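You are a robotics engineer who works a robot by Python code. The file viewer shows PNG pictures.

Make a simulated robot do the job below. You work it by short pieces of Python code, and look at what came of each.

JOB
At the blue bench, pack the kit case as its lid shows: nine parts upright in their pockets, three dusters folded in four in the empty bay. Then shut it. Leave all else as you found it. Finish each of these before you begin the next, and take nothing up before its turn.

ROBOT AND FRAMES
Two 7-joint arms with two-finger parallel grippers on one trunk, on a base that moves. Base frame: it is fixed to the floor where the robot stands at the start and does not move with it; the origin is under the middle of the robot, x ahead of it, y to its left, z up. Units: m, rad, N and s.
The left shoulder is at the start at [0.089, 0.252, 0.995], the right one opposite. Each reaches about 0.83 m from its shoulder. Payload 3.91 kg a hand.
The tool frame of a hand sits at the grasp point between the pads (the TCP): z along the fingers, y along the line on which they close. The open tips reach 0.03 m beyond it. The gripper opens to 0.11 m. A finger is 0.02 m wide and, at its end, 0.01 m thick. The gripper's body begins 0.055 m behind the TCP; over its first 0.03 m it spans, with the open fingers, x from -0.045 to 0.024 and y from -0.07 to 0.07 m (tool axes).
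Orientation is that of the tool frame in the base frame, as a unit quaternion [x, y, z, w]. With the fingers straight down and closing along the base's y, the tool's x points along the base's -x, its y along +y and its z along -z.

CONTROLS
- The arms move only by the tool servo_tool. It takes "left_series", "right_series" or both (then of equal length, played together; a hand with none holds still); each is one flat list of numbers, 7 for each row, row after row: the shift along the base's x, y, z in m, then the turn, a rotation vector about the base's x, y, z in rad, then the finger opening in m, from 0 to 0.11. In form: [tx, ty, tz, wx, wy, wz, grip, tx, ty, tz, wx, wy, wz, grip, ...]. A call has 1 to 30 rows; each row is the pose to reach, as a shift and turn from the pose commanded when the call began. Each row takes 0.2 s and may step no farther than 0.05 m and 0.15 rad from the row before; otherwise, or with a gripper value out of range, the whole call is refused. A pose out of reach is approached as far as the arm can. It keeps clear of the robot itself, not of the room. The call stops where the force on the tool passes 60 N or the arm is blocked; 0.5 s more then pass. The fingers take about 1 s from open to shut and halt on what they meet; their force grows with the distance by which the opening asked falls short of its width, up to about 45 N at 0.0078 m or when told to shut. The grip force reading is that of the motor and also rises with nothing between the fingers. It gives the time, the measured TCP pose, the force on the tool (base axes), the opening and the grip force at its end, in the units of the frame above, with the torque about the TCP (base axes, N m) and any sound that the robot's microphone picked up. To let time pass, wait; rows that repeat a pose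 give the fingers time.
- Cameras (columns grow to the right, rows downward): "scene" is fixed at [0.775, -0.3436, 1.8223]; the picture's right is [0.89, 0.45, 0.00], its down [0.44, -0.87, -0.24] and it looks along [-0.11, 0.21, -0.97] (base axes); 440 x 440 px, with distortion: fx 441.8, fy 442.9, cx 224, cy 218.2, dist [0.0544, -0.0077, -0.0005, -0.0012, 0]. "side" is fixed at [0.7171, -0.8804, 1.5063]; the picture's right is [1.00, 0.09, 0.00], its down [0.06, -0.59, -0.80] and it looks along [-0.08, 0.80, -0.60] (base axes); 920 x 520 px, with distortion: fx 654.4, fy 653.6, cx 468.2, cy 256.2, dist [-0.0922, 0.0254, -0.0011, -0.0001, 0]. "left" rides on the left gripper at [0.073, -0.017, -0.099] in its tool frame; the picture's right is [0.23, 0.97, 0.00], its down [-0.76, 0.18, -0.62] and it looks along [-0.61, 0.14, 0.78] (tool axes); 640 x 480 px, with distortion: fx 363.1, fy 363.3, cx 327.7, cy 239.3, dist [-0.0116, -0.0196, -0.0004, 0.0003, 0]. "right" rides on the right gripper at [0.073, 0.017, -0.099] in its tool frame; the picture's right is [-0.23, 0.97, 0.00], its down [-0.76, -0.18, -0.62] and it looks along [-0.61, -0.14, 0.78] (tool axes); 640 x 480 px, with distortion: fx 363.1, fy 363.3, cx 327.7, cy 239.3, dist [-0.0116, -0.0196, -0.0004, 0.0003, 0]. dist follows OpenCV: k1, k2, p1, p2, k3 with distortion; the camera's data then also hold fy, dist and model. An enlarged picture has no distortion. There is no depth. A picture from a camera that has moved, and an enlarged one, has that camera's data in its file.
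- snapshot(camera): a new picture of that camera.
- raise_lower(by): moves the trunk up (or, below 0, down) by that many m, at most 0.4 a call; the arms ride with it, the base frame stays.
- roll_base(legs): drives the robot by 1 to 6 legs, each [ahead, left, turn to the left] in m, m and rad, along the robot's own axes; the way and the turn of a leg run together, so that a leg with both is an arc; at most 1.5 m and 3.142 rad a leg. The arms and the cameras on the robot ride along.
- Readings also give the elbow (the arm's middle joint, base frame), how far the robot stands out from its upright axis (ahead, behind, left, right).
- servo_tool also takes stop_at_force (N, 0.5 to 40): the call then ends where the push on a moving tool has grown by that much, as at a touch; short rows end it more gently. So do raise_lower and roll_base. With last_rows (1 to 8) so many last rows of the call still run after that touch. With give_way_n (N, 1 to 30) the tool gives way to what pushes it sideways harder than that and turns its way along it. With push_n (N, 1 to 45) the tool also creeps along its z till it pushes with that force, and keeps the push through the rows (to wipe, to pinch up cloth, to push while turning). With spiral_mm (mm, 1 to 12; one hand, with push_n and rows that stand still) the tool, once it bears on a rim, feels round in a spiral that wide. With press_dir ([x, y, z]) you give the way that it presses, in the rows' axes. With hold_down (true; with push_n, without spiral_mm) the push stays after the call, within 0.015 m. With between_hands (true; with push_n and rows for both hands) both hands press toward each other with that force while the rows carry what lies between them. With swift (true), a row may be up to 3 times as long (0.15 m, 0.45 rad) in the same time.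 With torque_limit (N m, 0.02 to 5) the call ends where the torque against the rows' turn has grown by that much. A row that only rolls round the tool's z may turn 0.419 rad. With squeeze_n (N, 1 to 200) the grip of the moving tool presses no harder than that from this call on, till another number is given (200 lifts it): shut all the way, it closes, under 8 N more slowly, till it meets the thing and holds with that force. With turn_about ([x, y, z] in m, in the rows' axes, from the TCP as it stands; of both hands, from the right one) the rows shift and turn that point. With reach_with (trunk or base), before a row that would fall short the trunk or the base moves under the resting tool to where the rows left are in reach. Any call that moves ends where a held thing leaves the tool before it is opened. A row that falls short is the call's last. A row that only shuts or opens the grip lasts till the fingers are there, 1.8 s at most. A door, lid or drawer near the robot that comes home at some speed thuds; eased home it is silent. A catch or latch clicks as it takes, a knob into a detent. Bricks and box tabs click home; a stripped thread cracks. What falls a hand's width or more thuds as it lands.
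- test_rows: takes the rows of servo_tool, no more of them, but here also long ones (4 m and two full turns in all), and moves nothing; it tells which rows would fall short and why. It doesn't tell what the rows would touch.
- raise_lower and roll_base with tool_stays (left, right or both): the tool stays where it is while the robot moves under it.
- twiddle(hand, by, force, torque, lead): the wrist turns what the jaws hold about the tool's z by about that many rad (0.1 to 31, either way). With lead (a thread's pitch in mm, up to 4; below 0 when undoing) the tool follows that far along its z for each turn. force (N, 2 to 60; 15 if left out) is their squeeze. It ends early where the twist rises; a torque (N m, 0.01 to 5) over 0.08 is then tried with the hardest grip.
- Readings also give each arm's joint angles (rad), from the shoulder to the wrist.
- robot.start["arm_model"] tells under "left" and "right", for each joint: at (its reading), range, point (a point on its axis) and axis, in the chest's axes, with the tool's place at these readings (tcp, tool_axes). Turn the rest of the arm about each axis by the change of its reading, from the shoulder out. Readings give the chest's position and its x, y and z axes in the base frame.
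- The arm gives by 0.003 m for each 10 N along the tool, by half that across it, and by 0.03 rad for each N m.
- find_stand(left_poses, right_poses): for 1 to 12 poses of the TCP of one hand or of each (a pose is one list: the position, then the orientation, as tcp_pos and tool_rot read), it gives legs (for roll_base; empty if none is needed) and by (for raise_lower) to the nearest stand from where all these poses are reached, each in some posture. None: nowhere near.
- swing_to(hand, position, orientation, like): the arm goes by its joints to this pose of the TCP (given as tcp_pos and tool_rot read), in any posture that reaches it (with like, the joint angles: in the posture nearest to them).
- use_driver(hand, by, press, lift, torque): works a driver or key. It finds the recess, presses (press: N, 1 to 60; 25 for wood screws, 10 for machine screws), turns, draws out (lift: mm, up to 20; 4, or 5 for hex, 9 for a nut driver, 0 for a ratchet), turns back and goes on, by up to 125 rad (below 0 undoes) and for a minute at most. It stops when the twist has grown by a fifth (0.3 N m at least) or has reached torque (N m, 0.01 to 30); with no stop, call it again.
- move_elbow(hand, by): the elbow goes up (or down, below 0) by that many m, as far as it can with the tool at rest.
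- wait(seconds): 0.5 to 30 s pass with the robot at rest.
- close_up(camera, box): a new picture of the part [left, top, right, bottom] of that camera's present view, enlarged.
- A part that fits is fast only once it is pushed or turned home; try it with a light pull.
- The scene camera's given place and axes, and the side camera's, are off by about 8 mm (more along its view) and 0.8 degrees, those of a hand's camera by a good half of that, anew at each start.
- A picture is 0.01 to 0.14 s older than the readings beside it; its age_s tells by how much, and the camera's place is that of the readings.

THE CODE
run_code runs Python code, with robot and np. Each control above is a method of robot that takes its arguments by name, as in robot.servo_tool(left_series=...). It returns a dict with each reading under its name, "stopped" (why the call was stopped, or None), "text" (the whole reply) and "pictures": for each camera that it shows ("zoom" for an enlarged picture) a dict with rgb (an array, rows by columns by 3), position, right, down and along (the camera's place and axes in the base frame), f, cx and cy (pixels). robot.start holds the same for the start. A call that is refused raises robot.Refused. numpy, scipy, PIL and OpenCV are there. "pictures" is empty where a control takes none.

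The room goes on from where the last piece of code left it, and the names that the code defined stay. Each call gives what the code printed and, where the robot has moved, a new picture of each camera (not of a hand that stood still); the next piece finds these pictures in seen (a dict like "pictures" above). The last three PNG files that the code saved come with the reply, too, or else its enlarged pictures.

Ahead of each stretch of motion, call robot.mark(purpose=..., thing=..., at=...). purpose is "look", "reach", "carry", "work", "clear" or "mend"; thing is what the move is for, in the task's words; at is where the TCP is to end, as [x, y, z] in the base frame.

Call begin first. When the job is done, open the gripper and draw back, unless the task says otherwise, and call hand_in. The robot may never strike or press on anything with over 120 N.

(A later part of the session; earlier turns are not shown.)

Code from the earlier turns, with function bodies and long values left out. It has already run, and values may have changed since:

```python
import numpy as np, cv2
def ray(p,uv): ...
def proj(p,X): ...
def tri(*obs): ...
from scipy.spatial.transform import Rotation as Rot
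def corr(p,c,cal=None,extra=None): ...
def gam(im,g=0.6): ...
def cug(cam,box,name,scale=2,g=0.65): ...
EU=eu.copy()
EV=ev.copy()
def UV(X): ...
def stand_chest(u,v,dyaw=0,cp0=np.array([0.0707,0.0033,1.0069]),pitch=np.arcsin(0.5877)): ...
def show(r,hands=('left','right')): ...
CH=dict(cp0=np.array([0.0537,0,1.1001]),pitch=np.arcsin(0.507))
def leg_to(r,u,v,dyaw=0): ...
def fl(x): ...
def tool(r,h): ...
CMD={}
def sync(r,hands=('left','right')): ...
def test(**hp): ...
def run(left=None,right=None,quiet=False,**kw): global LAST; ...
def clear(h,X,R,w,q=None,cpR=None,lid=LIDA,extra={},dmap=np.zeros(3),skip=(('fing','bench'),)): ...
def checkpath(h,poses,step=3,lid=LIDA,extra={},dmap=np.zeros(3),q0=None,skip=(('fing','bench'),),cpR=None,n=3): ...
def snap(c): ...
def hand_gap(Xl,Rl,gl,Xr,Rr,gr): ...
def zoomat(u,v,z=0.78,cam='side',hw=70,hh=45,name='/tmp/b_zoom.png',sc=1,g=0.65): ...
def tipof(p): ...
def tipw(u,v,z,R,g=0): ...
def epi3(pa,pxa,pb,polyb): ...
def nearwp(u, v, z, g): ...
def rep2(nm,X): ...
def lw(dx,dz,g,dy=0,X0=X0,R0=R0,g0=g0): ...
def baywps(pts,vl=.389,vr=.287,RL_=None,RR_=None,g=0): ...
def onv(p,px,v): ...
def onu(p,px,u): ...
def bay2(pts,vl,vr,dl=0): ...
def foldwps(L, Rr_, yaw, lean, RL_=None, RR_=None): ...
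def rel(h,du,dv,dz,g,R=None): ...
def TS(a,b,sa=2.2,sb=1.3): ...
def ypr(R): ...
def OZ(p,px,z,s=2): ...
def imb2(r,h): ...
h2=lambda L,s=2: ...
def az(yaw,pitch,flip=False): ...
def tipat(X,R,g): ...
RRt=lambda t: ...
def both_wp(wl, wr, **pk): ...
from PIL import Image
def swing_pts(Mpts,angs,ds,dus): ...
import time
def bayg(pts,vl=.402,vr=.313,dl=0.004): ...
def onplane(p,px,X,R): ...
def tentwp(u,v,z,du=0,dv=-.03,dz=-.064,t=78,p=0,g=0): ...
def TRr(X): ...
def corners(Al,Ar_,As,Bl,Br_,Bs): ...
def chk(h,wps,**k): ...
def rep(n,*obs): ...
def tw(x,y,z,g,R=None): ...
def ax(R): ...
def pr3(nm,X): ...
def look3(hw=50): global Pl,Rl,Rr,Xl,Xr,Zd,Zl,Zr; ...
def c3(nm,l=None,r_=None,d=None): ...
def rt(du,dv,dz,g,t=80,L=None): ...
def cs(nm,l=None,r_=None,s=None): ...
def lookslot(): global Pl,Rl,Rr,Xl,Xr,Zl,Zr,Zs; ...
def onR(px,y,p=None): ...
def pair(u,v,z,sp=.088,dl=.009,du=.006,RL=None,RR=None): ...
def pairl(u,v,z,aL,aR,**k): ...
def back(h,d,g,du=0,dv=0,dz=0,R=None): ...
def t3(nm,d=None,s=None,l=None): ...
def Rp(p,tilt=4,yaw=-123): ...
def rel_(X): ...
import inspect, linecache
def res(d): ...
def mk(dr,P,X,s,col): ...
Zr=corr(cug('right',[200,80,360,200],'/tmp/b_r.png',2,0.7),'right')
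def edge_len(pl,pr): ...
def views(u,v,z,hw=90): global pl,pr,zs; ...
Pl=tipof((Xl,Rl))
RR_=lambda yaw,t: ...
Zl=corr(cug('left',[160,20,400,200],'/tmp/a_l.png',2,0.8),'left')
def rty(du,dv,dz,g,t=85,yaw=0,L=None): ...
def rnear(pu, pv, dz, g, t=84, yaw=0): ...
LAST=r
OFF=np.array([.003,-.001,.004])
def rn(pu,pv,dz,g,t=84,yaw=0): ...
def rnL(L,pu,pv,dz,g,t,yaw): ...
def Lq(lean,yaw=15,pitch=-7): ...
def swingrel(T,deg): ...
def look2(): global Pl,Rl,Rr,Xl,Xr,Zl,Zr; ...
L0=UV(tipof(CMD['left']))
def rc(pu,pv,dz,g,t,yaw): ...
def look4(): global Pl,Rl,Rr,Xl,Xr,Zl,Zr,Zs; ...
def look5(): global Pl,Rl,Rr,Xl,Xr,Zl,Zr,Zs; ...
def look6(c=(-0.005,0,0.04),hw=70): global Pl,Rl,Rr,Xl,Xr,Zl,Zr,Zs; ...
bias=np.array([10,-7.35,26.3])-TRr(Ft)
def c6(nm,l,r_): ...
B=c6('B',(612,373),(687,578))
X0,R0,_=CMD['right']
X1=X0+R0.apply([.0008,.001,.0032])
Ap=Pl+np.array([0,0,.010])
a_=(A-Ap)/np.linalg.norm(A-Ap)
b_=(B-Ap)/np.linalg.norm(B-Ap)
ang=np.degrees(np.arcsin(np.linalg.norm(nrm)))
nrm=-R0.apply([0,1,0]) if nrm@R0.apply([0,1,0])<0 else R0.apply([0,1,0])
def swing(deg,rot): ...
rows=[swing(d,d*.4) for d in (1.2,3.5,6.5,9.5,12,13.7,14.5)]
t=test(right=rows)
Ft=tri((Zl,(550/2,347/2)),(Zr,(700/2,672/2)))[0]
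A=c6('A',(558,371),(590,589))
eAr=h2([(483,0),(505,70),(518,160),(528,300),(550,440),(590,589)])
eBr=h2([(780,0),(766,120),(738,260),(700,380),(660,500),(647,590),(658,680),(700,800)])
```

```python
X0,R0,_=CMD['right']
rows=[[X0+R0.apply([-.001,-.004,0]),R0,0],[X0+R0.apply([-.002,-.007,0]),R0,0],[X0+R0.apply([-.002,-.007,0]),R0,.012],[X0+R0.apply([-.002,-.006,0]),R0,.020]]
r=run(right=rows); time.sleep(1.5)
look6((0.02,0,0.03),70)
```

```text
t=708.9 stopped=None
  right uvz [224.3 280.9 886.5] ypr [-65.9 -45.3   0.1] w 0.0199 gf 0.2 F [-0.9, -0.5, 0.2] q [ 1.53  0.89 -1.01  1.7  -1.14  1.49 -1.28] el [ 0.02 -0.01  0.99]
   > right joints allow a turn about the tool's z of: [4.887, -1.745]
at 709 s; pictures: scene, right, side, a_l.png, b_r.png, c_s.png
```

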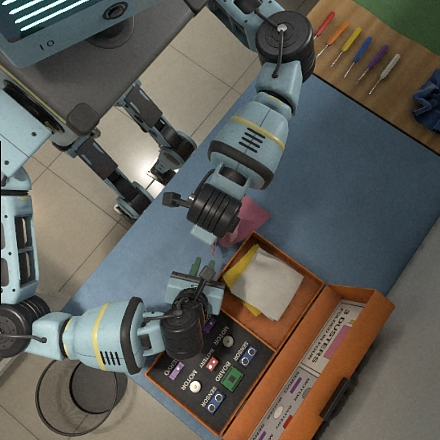

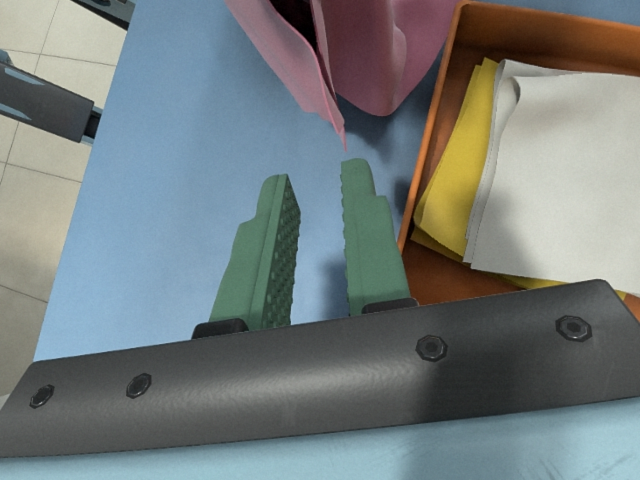

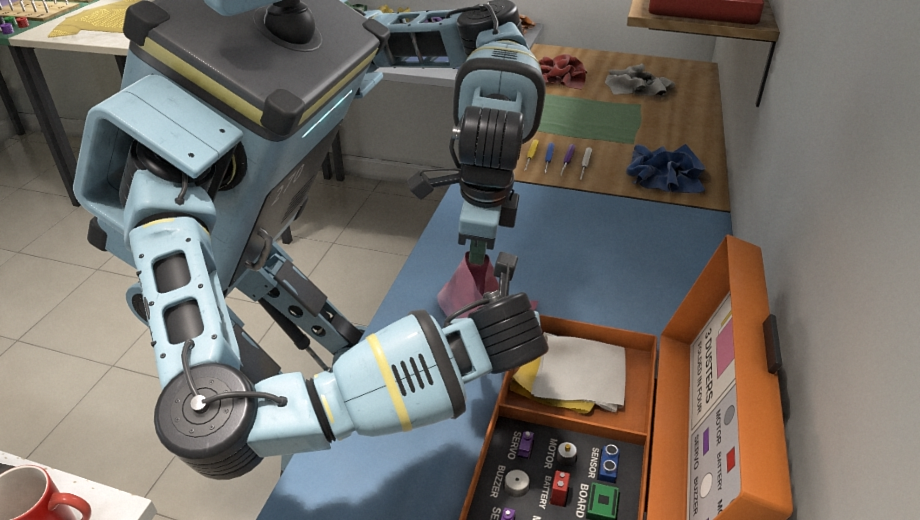

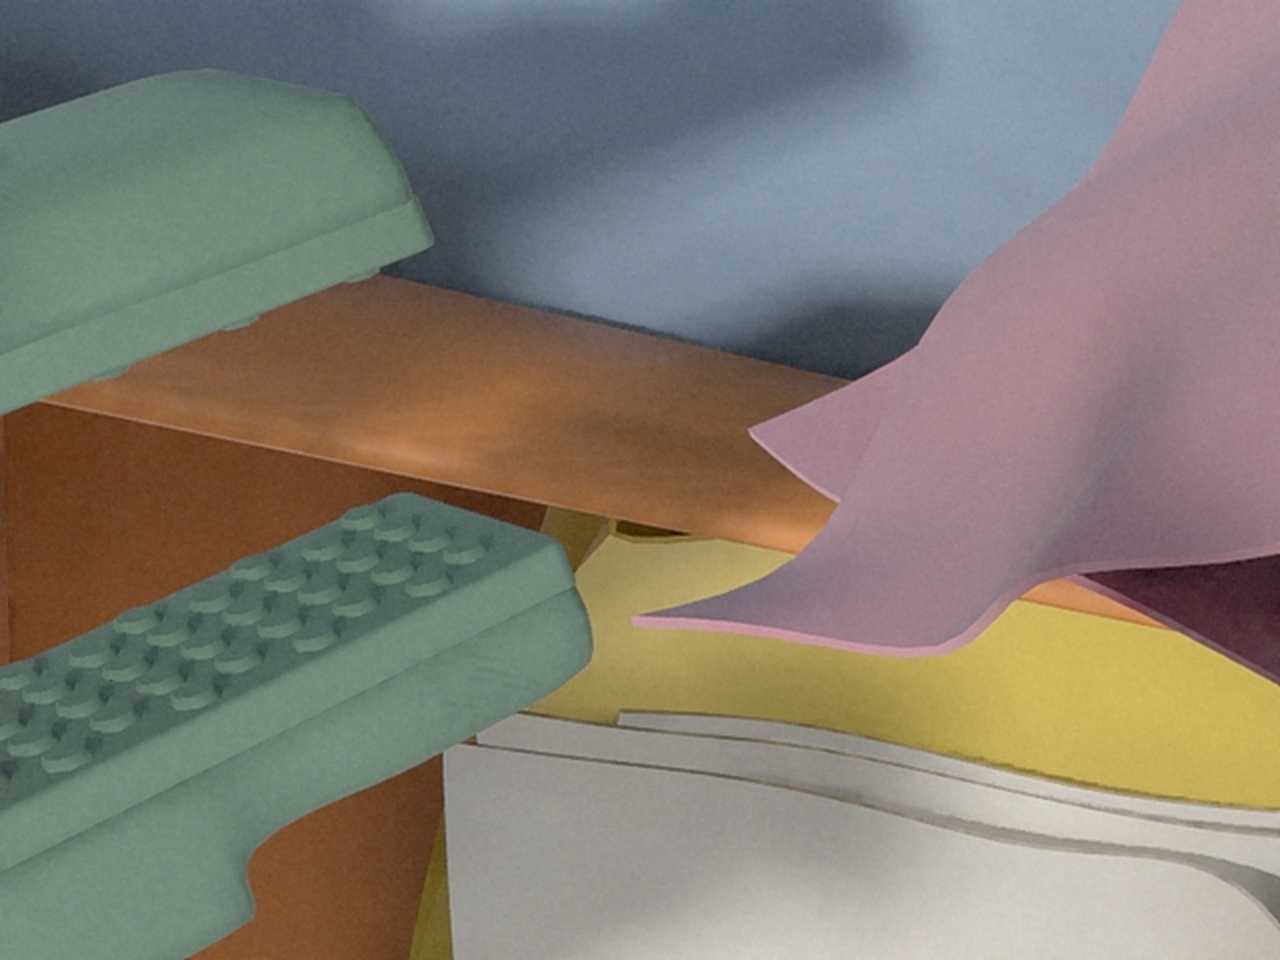

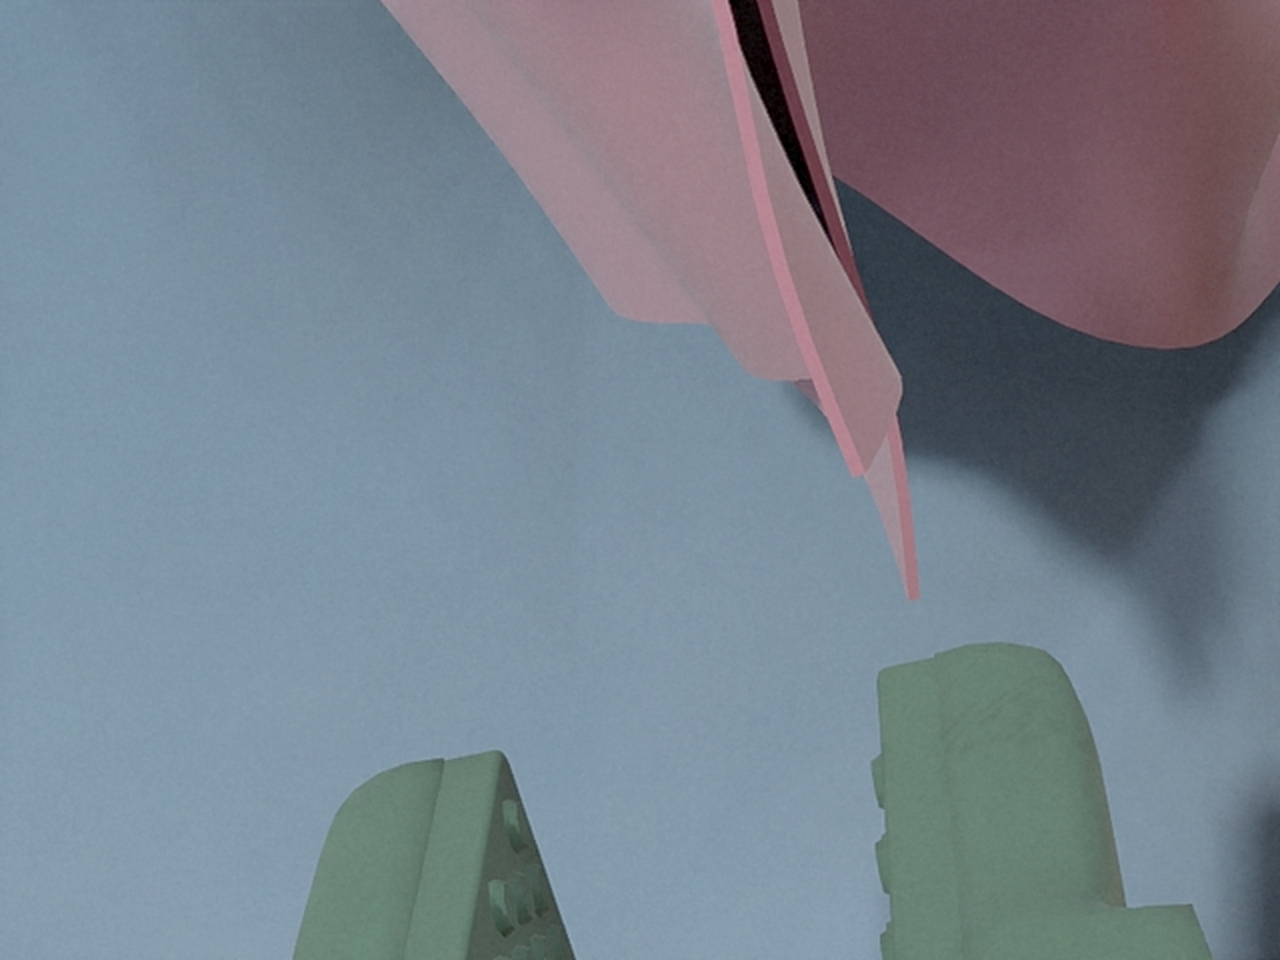

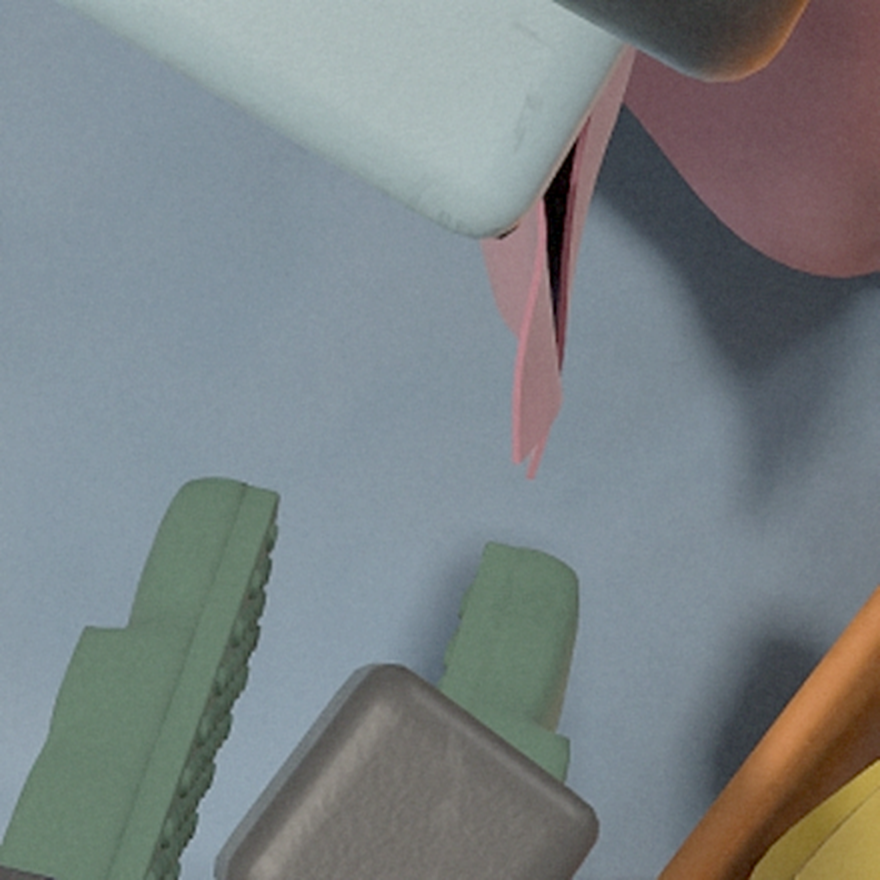

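```python
Ft=tri((Zl,(432/2,243/2)),(Zr,(500/2,752/2)))[0]; bias=np.array([10,-10,26.3])-TRr(Ft); print(bias)
A=c6('A',(634,622),(857,472)); B=c6('B',(750,431),(913,597)); c6('cross',(838,502),(893,420))
a_=(A-Ap)/np.linalg.norm(A-Ap); b_=(B-Ap)/np.linalg.norm(B-Ap); print(np.degrees(np.arccos(a_@b_)))
Zl=corr(cug('left',[80,0,480,300],'/tmp/a_l.png',2,0.8),'left')
Zr=corr(cug('right',[170,0,490,240],'/tmp/b_r.png',2,0.7),'right')
Zs=zoomat(.20,.42,.80,'scene',55,55,'/tmp/c_s.png',2,0.7)
```

```text
[ 4.8  3.3 -4.4]
A [23.  13.6 22.8] rel left [ 38. -65. -55.] 93 [0.0015, 0.0015]
B [ 4.  13.4 47. ] rel left [ 37. -61. -85.] 111 [0.0016, 0.0016]
cross [17.2 15.  43.8] rel left [ 35. -54. -74.] 98 [0.0012, 0.0012]
12.46875775279403
at 709 s; pictures: a_l.png, b_r.png, c_s.png
```

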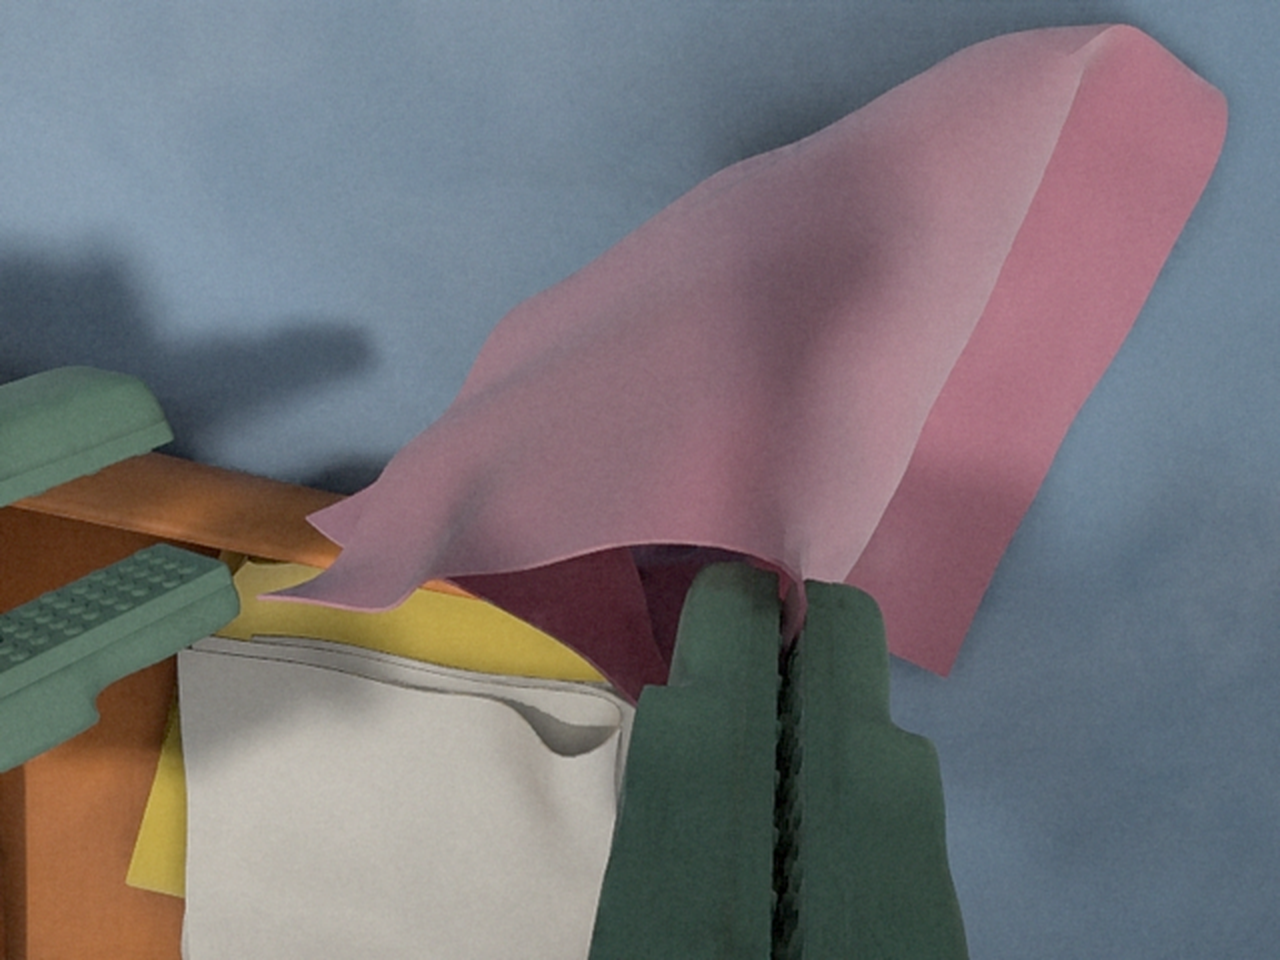

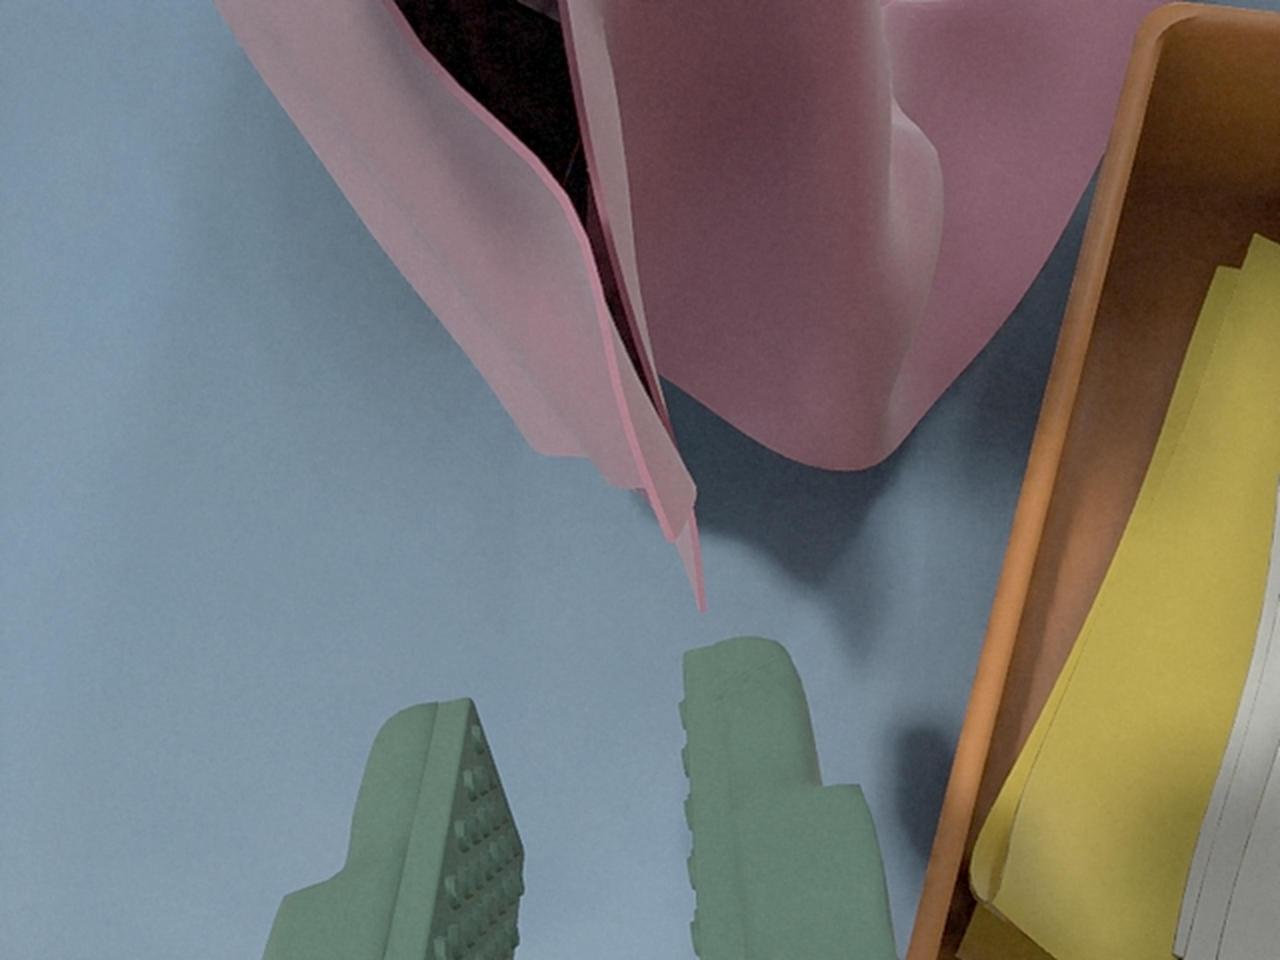

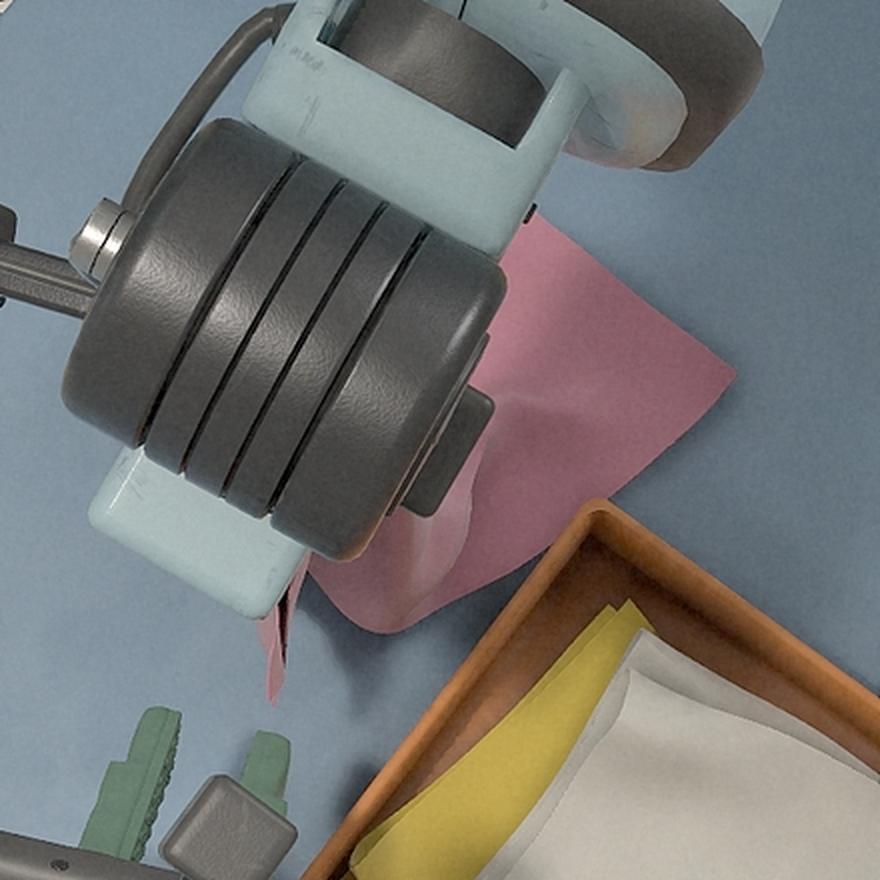

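```python
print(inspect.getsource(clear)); 
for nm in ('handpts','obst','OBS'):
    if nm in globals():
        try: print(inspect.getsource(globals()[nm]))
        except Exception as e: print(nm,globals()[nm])
ps=snap('scene'); pd=snap('side')
Image.fromarray(gam(pd['rgb'],.7)).crop((0,380,300,520)).resize((1200,560),Image.LANCZOS).save('/tmp/a_t.png')
```

```text
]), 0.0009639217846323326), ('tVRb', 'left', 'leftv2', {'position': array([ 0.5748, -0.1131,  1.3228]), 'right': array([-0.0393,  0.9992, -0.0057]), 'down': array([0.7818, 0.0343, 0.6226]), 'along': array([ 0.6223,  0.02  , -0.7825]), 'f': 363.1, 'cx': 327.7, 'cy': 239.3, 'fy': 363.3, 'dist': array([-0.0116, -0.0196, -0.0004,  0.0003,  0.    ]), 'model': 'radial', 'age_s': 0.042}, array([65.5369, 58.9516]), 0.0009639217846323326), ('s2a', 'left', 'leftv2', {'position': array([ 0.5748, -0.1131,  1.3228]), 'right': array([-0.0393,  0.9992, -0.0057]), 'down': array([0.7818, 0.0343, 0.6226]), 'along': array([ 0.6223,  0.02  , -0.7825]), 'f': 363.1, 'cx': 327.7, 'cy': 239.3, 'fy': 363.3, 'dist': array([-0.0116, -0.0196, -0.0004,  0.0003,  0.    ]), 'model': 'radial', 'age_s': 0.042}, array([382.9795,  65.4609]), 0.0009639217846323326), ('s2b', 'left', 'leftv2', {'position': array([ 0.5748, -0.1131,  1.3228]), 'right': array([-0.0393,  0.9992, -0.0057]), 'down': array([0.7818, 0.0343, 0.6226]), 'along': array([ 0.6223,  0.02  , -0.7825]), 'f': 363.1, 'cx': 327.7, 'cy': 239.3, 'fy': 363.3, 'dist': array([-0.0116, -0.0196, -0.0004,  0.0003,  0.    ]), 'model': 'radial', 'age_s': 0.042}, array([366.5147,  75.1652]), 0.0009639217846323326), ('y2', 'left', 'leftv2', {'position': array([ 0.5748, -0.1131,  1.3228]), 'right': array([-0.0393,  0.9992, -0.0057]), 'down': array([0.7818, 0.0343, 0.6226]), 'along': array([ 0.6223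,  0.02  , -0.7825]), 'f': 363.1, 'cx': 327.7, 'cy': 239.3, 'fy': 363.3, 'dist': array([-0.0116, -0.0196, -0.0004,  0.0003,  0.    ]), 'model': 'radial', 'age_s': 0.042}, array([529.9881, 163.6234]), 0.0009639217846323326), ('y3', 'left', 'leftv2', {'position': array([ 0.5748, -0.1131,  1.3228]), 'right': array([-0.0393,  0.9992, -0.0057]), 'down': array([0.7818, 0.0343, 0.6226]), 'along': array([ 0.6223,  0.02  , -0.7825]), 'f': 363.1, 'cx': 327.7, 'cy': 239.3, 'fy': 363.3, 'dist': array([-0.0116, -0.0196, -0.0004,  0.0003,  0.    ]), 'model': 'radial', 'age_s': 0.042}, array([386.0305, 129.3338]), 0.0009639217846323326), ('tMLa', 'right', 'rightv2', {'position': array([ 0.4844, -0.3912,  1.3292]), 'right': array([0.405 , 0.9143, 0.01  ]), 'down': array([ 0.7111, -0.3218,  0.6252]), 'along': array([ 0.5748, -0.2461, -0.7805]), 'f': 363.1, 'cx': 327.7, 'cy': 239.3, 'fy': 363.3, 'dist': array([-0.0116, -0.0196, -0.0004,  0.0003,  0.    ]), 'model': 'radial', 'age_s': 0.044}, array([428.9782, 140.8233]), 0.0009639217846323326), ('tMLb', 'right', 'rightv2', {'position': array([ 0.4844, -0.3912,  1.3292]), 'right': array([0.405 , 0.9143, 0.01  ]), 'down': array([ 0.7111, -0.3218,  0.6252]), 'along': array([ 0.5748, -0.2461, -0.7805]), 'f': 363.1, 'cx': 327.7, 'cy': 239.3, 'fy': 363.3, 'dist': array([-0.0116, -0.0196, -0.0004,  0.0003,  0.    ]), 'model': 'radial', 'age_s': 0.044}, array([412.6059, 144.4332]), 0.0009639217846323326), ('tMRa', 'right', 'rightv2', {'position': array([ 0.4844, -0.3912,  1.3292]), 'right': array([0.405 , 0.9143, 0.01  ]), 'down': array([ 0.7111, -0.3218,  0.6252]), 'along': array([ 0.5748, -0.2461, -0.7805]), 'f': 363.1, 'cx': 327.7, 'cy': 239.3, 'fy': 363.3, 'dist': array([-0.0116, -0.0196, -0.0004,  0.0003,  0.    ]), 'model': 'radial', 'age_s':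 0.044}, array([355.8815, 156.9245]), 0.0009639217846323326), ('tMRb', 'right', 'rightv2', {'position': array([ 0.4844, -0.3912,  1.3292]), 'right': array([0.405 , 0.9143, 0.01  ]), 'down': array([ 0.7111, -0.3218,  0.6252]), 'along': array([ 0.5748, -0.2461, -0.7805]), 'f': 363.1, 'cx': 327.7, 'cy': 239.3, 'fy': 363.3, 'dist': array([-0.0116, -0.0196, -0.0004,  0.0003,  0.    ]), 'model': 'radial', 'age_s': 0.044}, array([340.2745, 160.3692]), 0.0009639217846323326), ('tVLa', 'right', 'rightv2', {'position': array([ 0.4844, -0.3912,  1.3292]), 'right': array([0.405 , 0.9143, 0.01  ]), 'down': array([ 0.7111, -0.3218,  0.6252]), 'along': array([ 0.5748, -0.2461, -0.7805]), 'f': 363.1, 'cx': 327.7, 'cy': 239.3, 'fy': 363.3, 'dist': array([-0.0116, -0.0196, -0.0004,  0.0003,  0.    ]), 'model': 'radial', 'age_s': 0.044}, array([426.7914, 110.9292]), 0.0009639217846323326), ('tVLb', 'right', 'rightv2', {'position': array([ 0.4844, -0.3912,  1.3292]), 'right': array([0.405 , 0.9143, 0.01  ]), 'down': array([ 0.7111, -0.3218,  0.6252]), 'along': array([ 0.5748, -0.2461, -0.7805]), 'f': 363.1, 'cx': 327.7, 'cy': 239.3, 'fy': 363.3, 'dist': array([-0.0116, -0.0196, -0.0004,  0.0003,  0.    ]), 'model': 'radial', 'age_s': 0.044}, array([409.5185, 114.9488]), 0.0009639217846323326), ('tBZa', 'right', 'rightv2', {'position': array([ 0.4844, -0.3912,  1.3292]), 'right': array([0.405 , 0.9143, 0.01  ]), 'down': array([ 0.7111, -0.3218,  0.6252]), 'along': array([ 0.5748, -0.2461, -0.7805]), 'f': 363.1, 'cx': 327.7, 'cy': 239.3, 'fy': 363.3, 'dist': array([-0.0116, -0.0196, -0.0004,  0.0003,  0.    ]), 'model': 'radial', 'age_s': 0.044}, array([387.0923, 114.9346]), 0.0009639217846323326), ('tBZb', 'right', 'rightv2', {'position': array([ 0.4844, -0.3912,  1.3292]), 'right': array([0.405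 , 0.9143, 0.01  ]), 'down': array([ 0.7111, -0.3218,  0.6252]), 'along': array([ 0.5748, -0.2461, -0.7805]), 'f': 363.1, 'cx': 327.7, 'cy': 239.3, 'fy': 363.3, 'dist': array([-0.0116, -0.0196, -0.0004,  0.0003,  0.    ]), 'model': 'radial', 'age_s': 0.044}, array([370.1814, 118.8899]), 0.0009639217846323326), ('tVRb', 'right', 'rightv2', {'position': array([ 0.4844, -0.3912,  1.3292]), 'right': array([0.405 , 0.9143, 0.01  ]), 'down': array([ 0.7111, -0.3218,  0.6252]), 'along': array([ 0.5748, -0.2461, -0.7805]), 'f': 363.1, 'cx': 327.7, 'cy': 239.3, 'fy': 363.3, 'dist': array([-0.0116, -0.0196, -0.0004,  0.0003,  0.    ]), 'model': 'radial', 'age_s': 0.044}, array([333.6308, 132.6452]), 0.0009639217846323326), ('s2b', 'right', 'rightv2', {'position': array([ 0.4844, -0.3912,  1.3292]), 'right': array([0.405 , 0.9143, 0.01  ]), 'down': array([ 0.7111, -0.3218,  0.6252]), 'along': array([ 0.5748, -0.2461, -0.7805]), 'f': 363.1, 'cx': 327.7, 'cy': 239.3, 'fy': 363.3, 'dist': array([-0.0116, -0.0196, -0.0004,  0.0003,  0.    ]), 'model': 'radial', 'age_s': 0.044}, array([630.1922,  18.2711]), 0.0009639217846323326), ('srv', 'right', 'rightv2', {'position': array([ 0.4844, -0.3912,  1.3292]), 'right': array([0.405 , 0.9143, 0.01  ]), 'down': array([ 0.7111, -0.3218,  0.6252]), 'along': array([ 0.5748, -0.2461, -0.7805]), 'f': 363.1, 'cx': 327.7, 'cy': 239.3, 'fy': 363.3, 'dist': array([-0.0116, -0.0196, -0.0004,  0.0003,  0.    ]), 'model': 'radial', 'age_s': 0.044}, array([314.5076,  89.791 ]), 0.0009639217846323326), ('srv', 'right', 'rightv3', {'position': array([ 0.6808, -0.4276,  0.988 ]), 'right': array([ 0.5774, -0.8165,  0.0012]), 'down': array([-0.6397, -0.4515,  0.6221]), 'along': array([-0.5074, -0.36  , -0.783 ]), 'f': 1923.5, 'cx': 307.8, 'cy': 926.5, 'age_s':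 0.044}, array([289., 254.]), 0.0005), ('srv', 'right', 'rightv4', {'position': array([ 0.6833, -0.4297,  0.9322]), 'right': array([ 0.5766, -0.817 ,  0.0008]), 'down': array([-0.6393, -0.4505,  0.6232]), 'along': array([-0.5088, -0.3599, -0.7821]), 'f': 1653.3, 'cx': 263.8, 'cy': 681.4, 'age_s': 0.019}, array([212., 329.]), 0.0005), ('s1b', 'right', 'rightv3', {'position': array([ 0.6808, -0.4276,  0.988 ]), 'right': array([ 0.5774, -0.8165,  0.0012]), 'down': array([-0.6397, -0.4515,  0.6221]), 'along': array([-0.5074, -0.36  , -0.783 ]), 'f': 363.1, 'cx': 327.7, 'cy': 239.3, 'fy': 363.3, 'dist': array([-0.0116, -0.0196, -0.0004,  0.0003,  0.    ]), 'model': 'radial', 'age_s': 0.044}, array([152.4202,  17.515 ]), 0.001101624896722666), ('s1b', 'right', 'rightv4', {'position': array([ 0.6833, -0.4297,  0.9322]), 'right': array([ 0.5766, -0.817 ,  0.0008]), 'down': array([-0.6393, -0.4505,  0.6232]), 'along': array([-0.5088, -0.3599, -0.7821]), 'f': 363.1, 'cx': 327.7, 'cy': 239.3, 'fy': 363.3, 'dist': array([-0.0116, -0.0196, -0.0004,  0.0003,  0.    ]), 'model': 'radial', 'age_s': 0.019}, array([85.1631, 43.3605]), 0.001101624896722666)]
at 709 s; pictures: a_t.png
```

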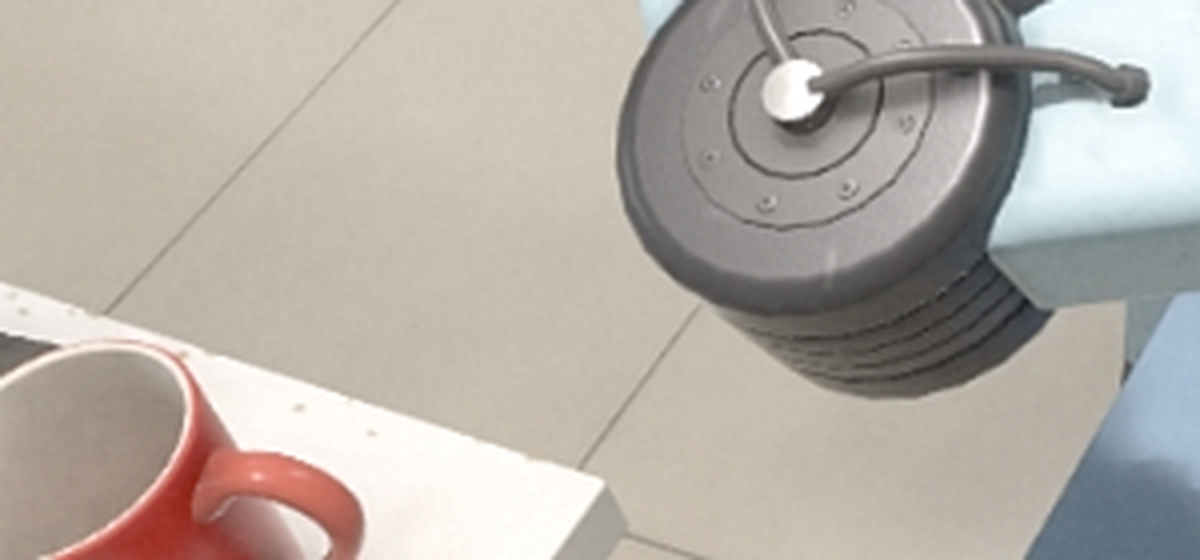

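```python
for nm,px,z in (('mug rim',(18,492),.845),('table corner',(151,500),.75),('handle',(90,510),.82)):
    o,v=ray(pd,px); s=(z-o[2])/v[2]; print(nm,np.round(UV(o+s*v),3))
cpR=stand_chest(-.248,.42,0,**CH)
print('now'); checkpath('left',[CMD['left']],1,cpR=cpR,n=2); checkpath('right',[CMD['right']],1,cpR=cpR,n=2)
Lf=np.array([.135,.325,.872])
print('end'); checkpath('left',[tipw(*Lf,Lq(18,4))],1,cpR=cpR,n=2)
for t_ in (50,58,66):
    p=rty(.014,-.068,-.080,0,t_,10,Lf); checkpath('right',[p],1,cpR=cpR,n=3); print(t_,int(1000*hand_gap(*tipw(*Lf,Lq(18,4)),*p)[0]))
    p=rty(.012,-.042,-.070,.02,t_,10,Lf); checkpath('right',[p],1,cpR=cpR,n=3); print(t_,int(1000*hand_gap(*tipw(*Lf,Lq(14,4)),*p)[0]))
```

```text
mug rim [-0.248 -0.081  0.845]
table corner [-0.155  0.002  0.75 ]
handle [-0.168 -0.063  0.82 ]
now
0 [185. 375. 961.] e0.000 m0.33 el [0.15 0.64 1.17] [('fing-case', 139), ('body-case', 202)]
0 [224. 282. 886.] e0.000 m0.58 el [ 0.05 -0.05  0.97] [('fing-case', 58), ('body-case', 91)]
end
0 [138. 317. 897.] e0.000 m0.16 el [0.14 0.56 1.13] [('fing-case', 120), ('body-case', 148)]
0 [152. 237. 809.] e0.000 m0.51 el [-0.05 -0.11  0.96] [('body-case', 38), ('body-bench', 44), ('fing-case', 77)]
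50 13
0 [150. 263. 819.] e0.000 m0.47 el [-0.04 -0.1   0.96] [('body-case', 47), ('body-bench', 54), ('fing-case', 72)]
50 2
0 [153. 235. 806.] e0.000 m0.58 el [-0.06 -0.11  0.95] [('body-bench', 30), ('body-case', 31), ('wrist-case', 72)]
58 37
0 [151. 261. 816.] e0.000 m0.53 el [-0.05 -0.1   0.95] [('body-case', 38), ('body-bench', 40), ('fing-case', 70)]
58 16
0 [153. 233. 803.] e0.000 m0.65 el [-0.07 -0.11  0.94] [('body-bench', 17), ('body-case', 22), ('wrist-case', 49)]
66 58
0 [151. 259. 813.] e0.000 m0.60 el [-0.06 -0.1   0.93] [('body-bench', 27), ('body-case', 28), ('wrist-case', 58)]
66 38
at 709 s; pictures: none, as the robot has not moved
```

```python
import linecache
from PIL import Image
a=snap('side'); b=snap('left'); c=snap('right')
Image.fromarray(a['rgb']).save('/tmp/s1.png'); Image.fromarray(b['rgb']).save('/tmp/s2.png'); Image.fromarray(c['rgb']).save('/tmp/s3.png')
print(L0,OFF)
```

```text
[0.182  0.3798 0.9353] [ 0.003 -0.001  0.004]
at 709 s; pictures: s1.png, s2.png, s3.png
```

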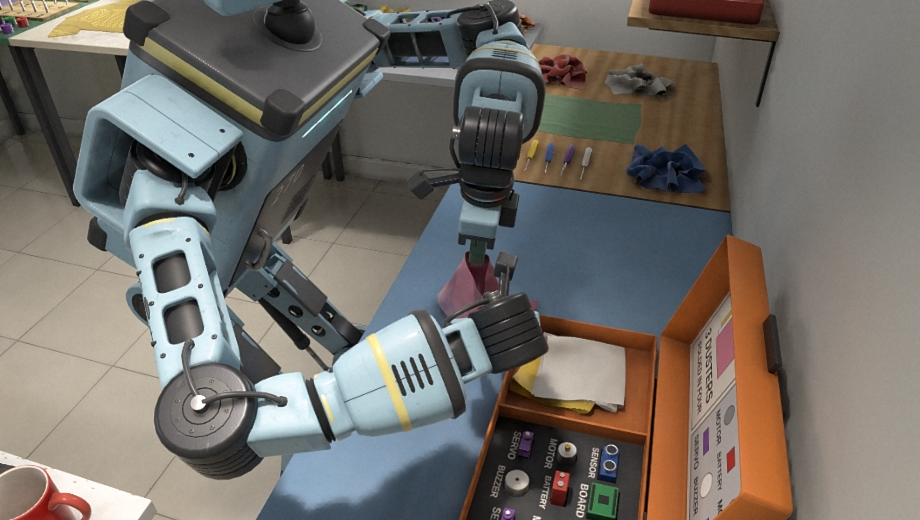

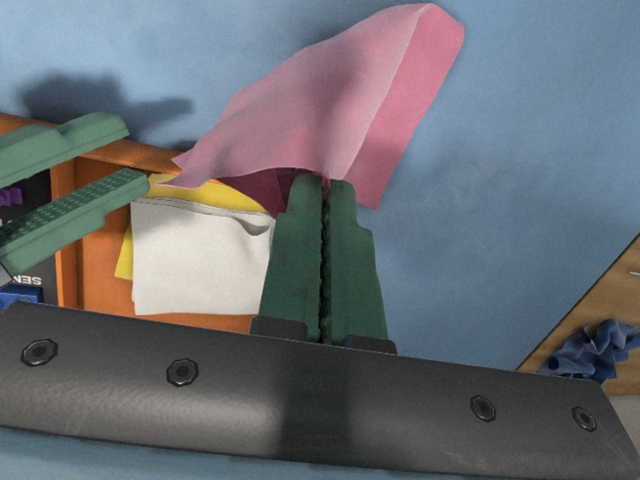

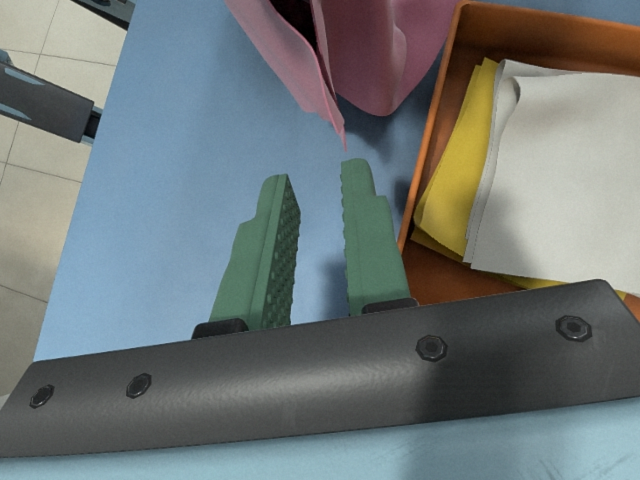

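```python
ks=[k for k in linecache.cache if k.startswith('code')]
ks=sorted(ks,key=lambda k:int(''.join(c for c in k if c.isdigit()) or 0))
Xl,Rl=tool(LAST,'left'); Xr,Rr=tool(LAST,'right'); Pl=tipof((Xl,Rl))
Zl=corr(cug('left',[80,0,480,300],'/tmp/a_l.png',2,0.8),'left')
Zr=corr(cug('right',[170,0,490,240],'/tmp/b_r.png',2,0.7),'right')
Zs=zoomat(.20,.42,.80,'scene',55,55,'/tmp/c_s.png',2,0.7)
show(LAST)
```

```text
t=708.9 stopped=None
  left uvz [185.3 374.6 960.8] ypr [ 7.3 -5.7 11. ] w 0.0018 gf 44.8 F [1.0, -0.3, -0.9] q [ 2.31 -0.19 -1.68  1.26 -1.22  1.69 -1.59] el [0.14 0.64 1.16]
  right uvz [224.3 280.9 886.5] ypr [-65.9 -45.3   0.1] w 0.0199 gf 0.2 F [-0.9, -0.5, 0.2] q [ 1.53  0.89 -1.01  1.7  -1.14  1.49 -1.28] el [ 0.02 -0.01  0.99]
at 709 s; pictures: a_l.png, b_r.png, c_s.png
```

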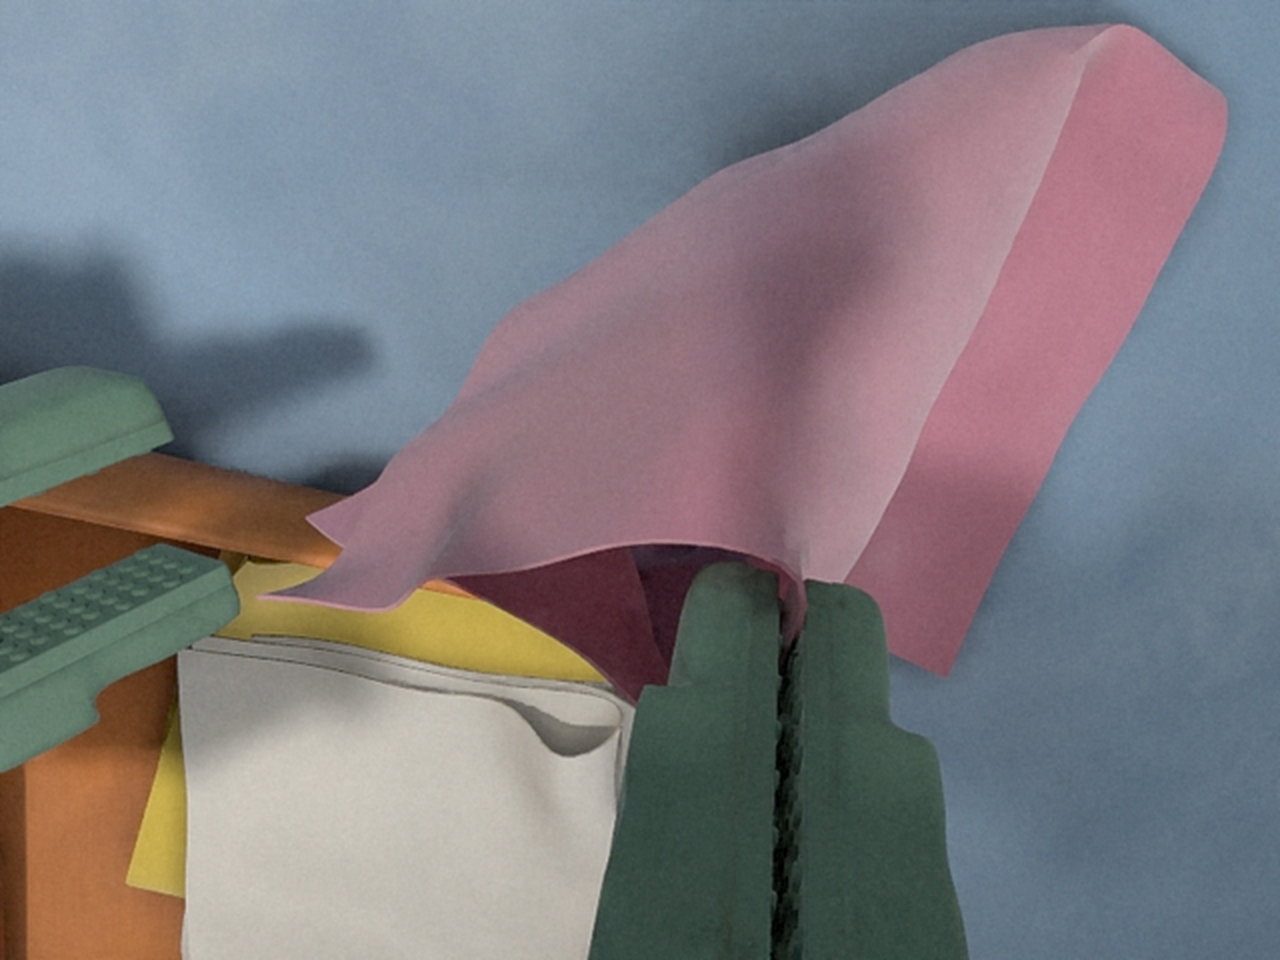

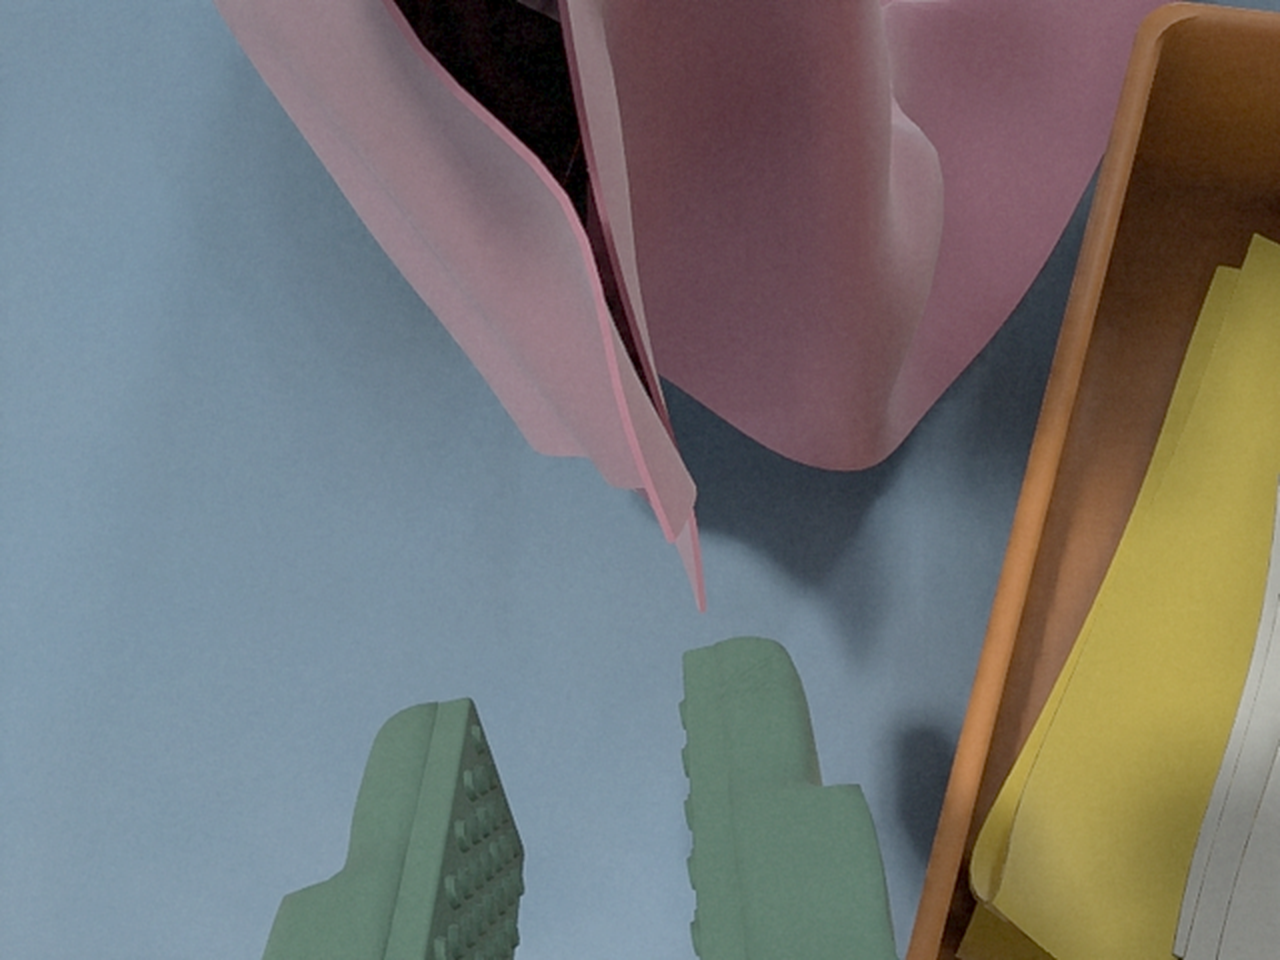

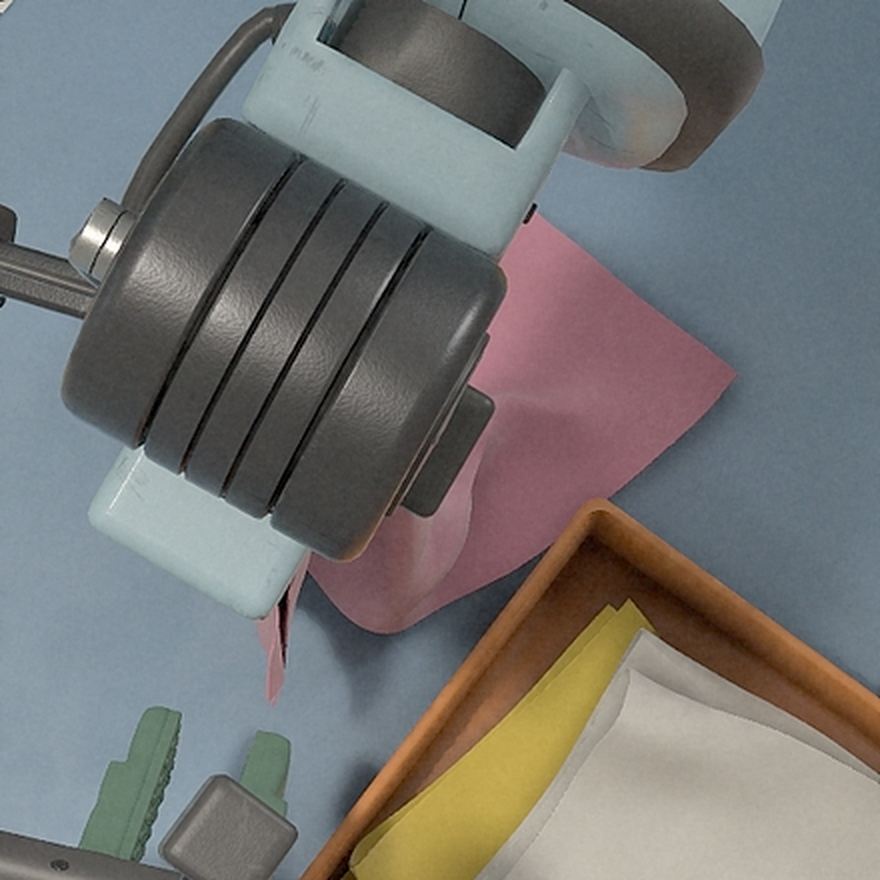

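```python
leg=leg_to(LAST,-.248,.42); print(leg)
robot.mark(purpose='work',thing='even the two corners of the pink duster',at=fl(CMD['left'][0]))
r=robot.roll_base(legs=[leg],tool_stays='both'); sync(r); LAST=r; show(r)
print([l for l in r['text'].split('\n') if not any(l.startswith(k) for k in('left_','right_'))])
time.sleep(1)
look6((0.0,0,0.035),60)
```

```text
[0.0005932163138466567, -0.05853781262332049, 0.002098603259719861]
t=711.6 stopped=None
  left uvz [185.7 372.8 960.6] ypr [ 7.4 -5.6 11. ] w 0.0018 gf 45.5 F [1.0, 0.0, -0.8] q [ 2.32 -0.01 -1.68  1.48 -1.23  1.67 -1.55] el [0.15 0.64 1.17]
  right uvz [224.5 279.2 886.5] ypr [-65.8 -45.4  -0.1] w 0.0199 gf 0.0 F [-1.0, -0.5, 0.3] q [ 1.56  0.78 -1.06  1.73 -1.19  1.42 -1.17] el [ 0.05 -0.05  0.98]
['clock: 711.6', 'trunk travel left (down, up): [-0.36, 0.154]', 'robot x, y, heading: [0.2373, -0.0211, -0.179]', 'stands out: [0.59, 0.3, 0.31, 0.55]', 'chest position: [0.2922, -0.0339, 1.1054]', 'chest axes: [[0.852, -0.1511, -0.5012], [0.1747, 0.9846, 0.0], [0.4935, -0.0876, 0.8653]]']
at 712 s; pictures: scene, side, a_l.png, b_r.png, c_s.png
```

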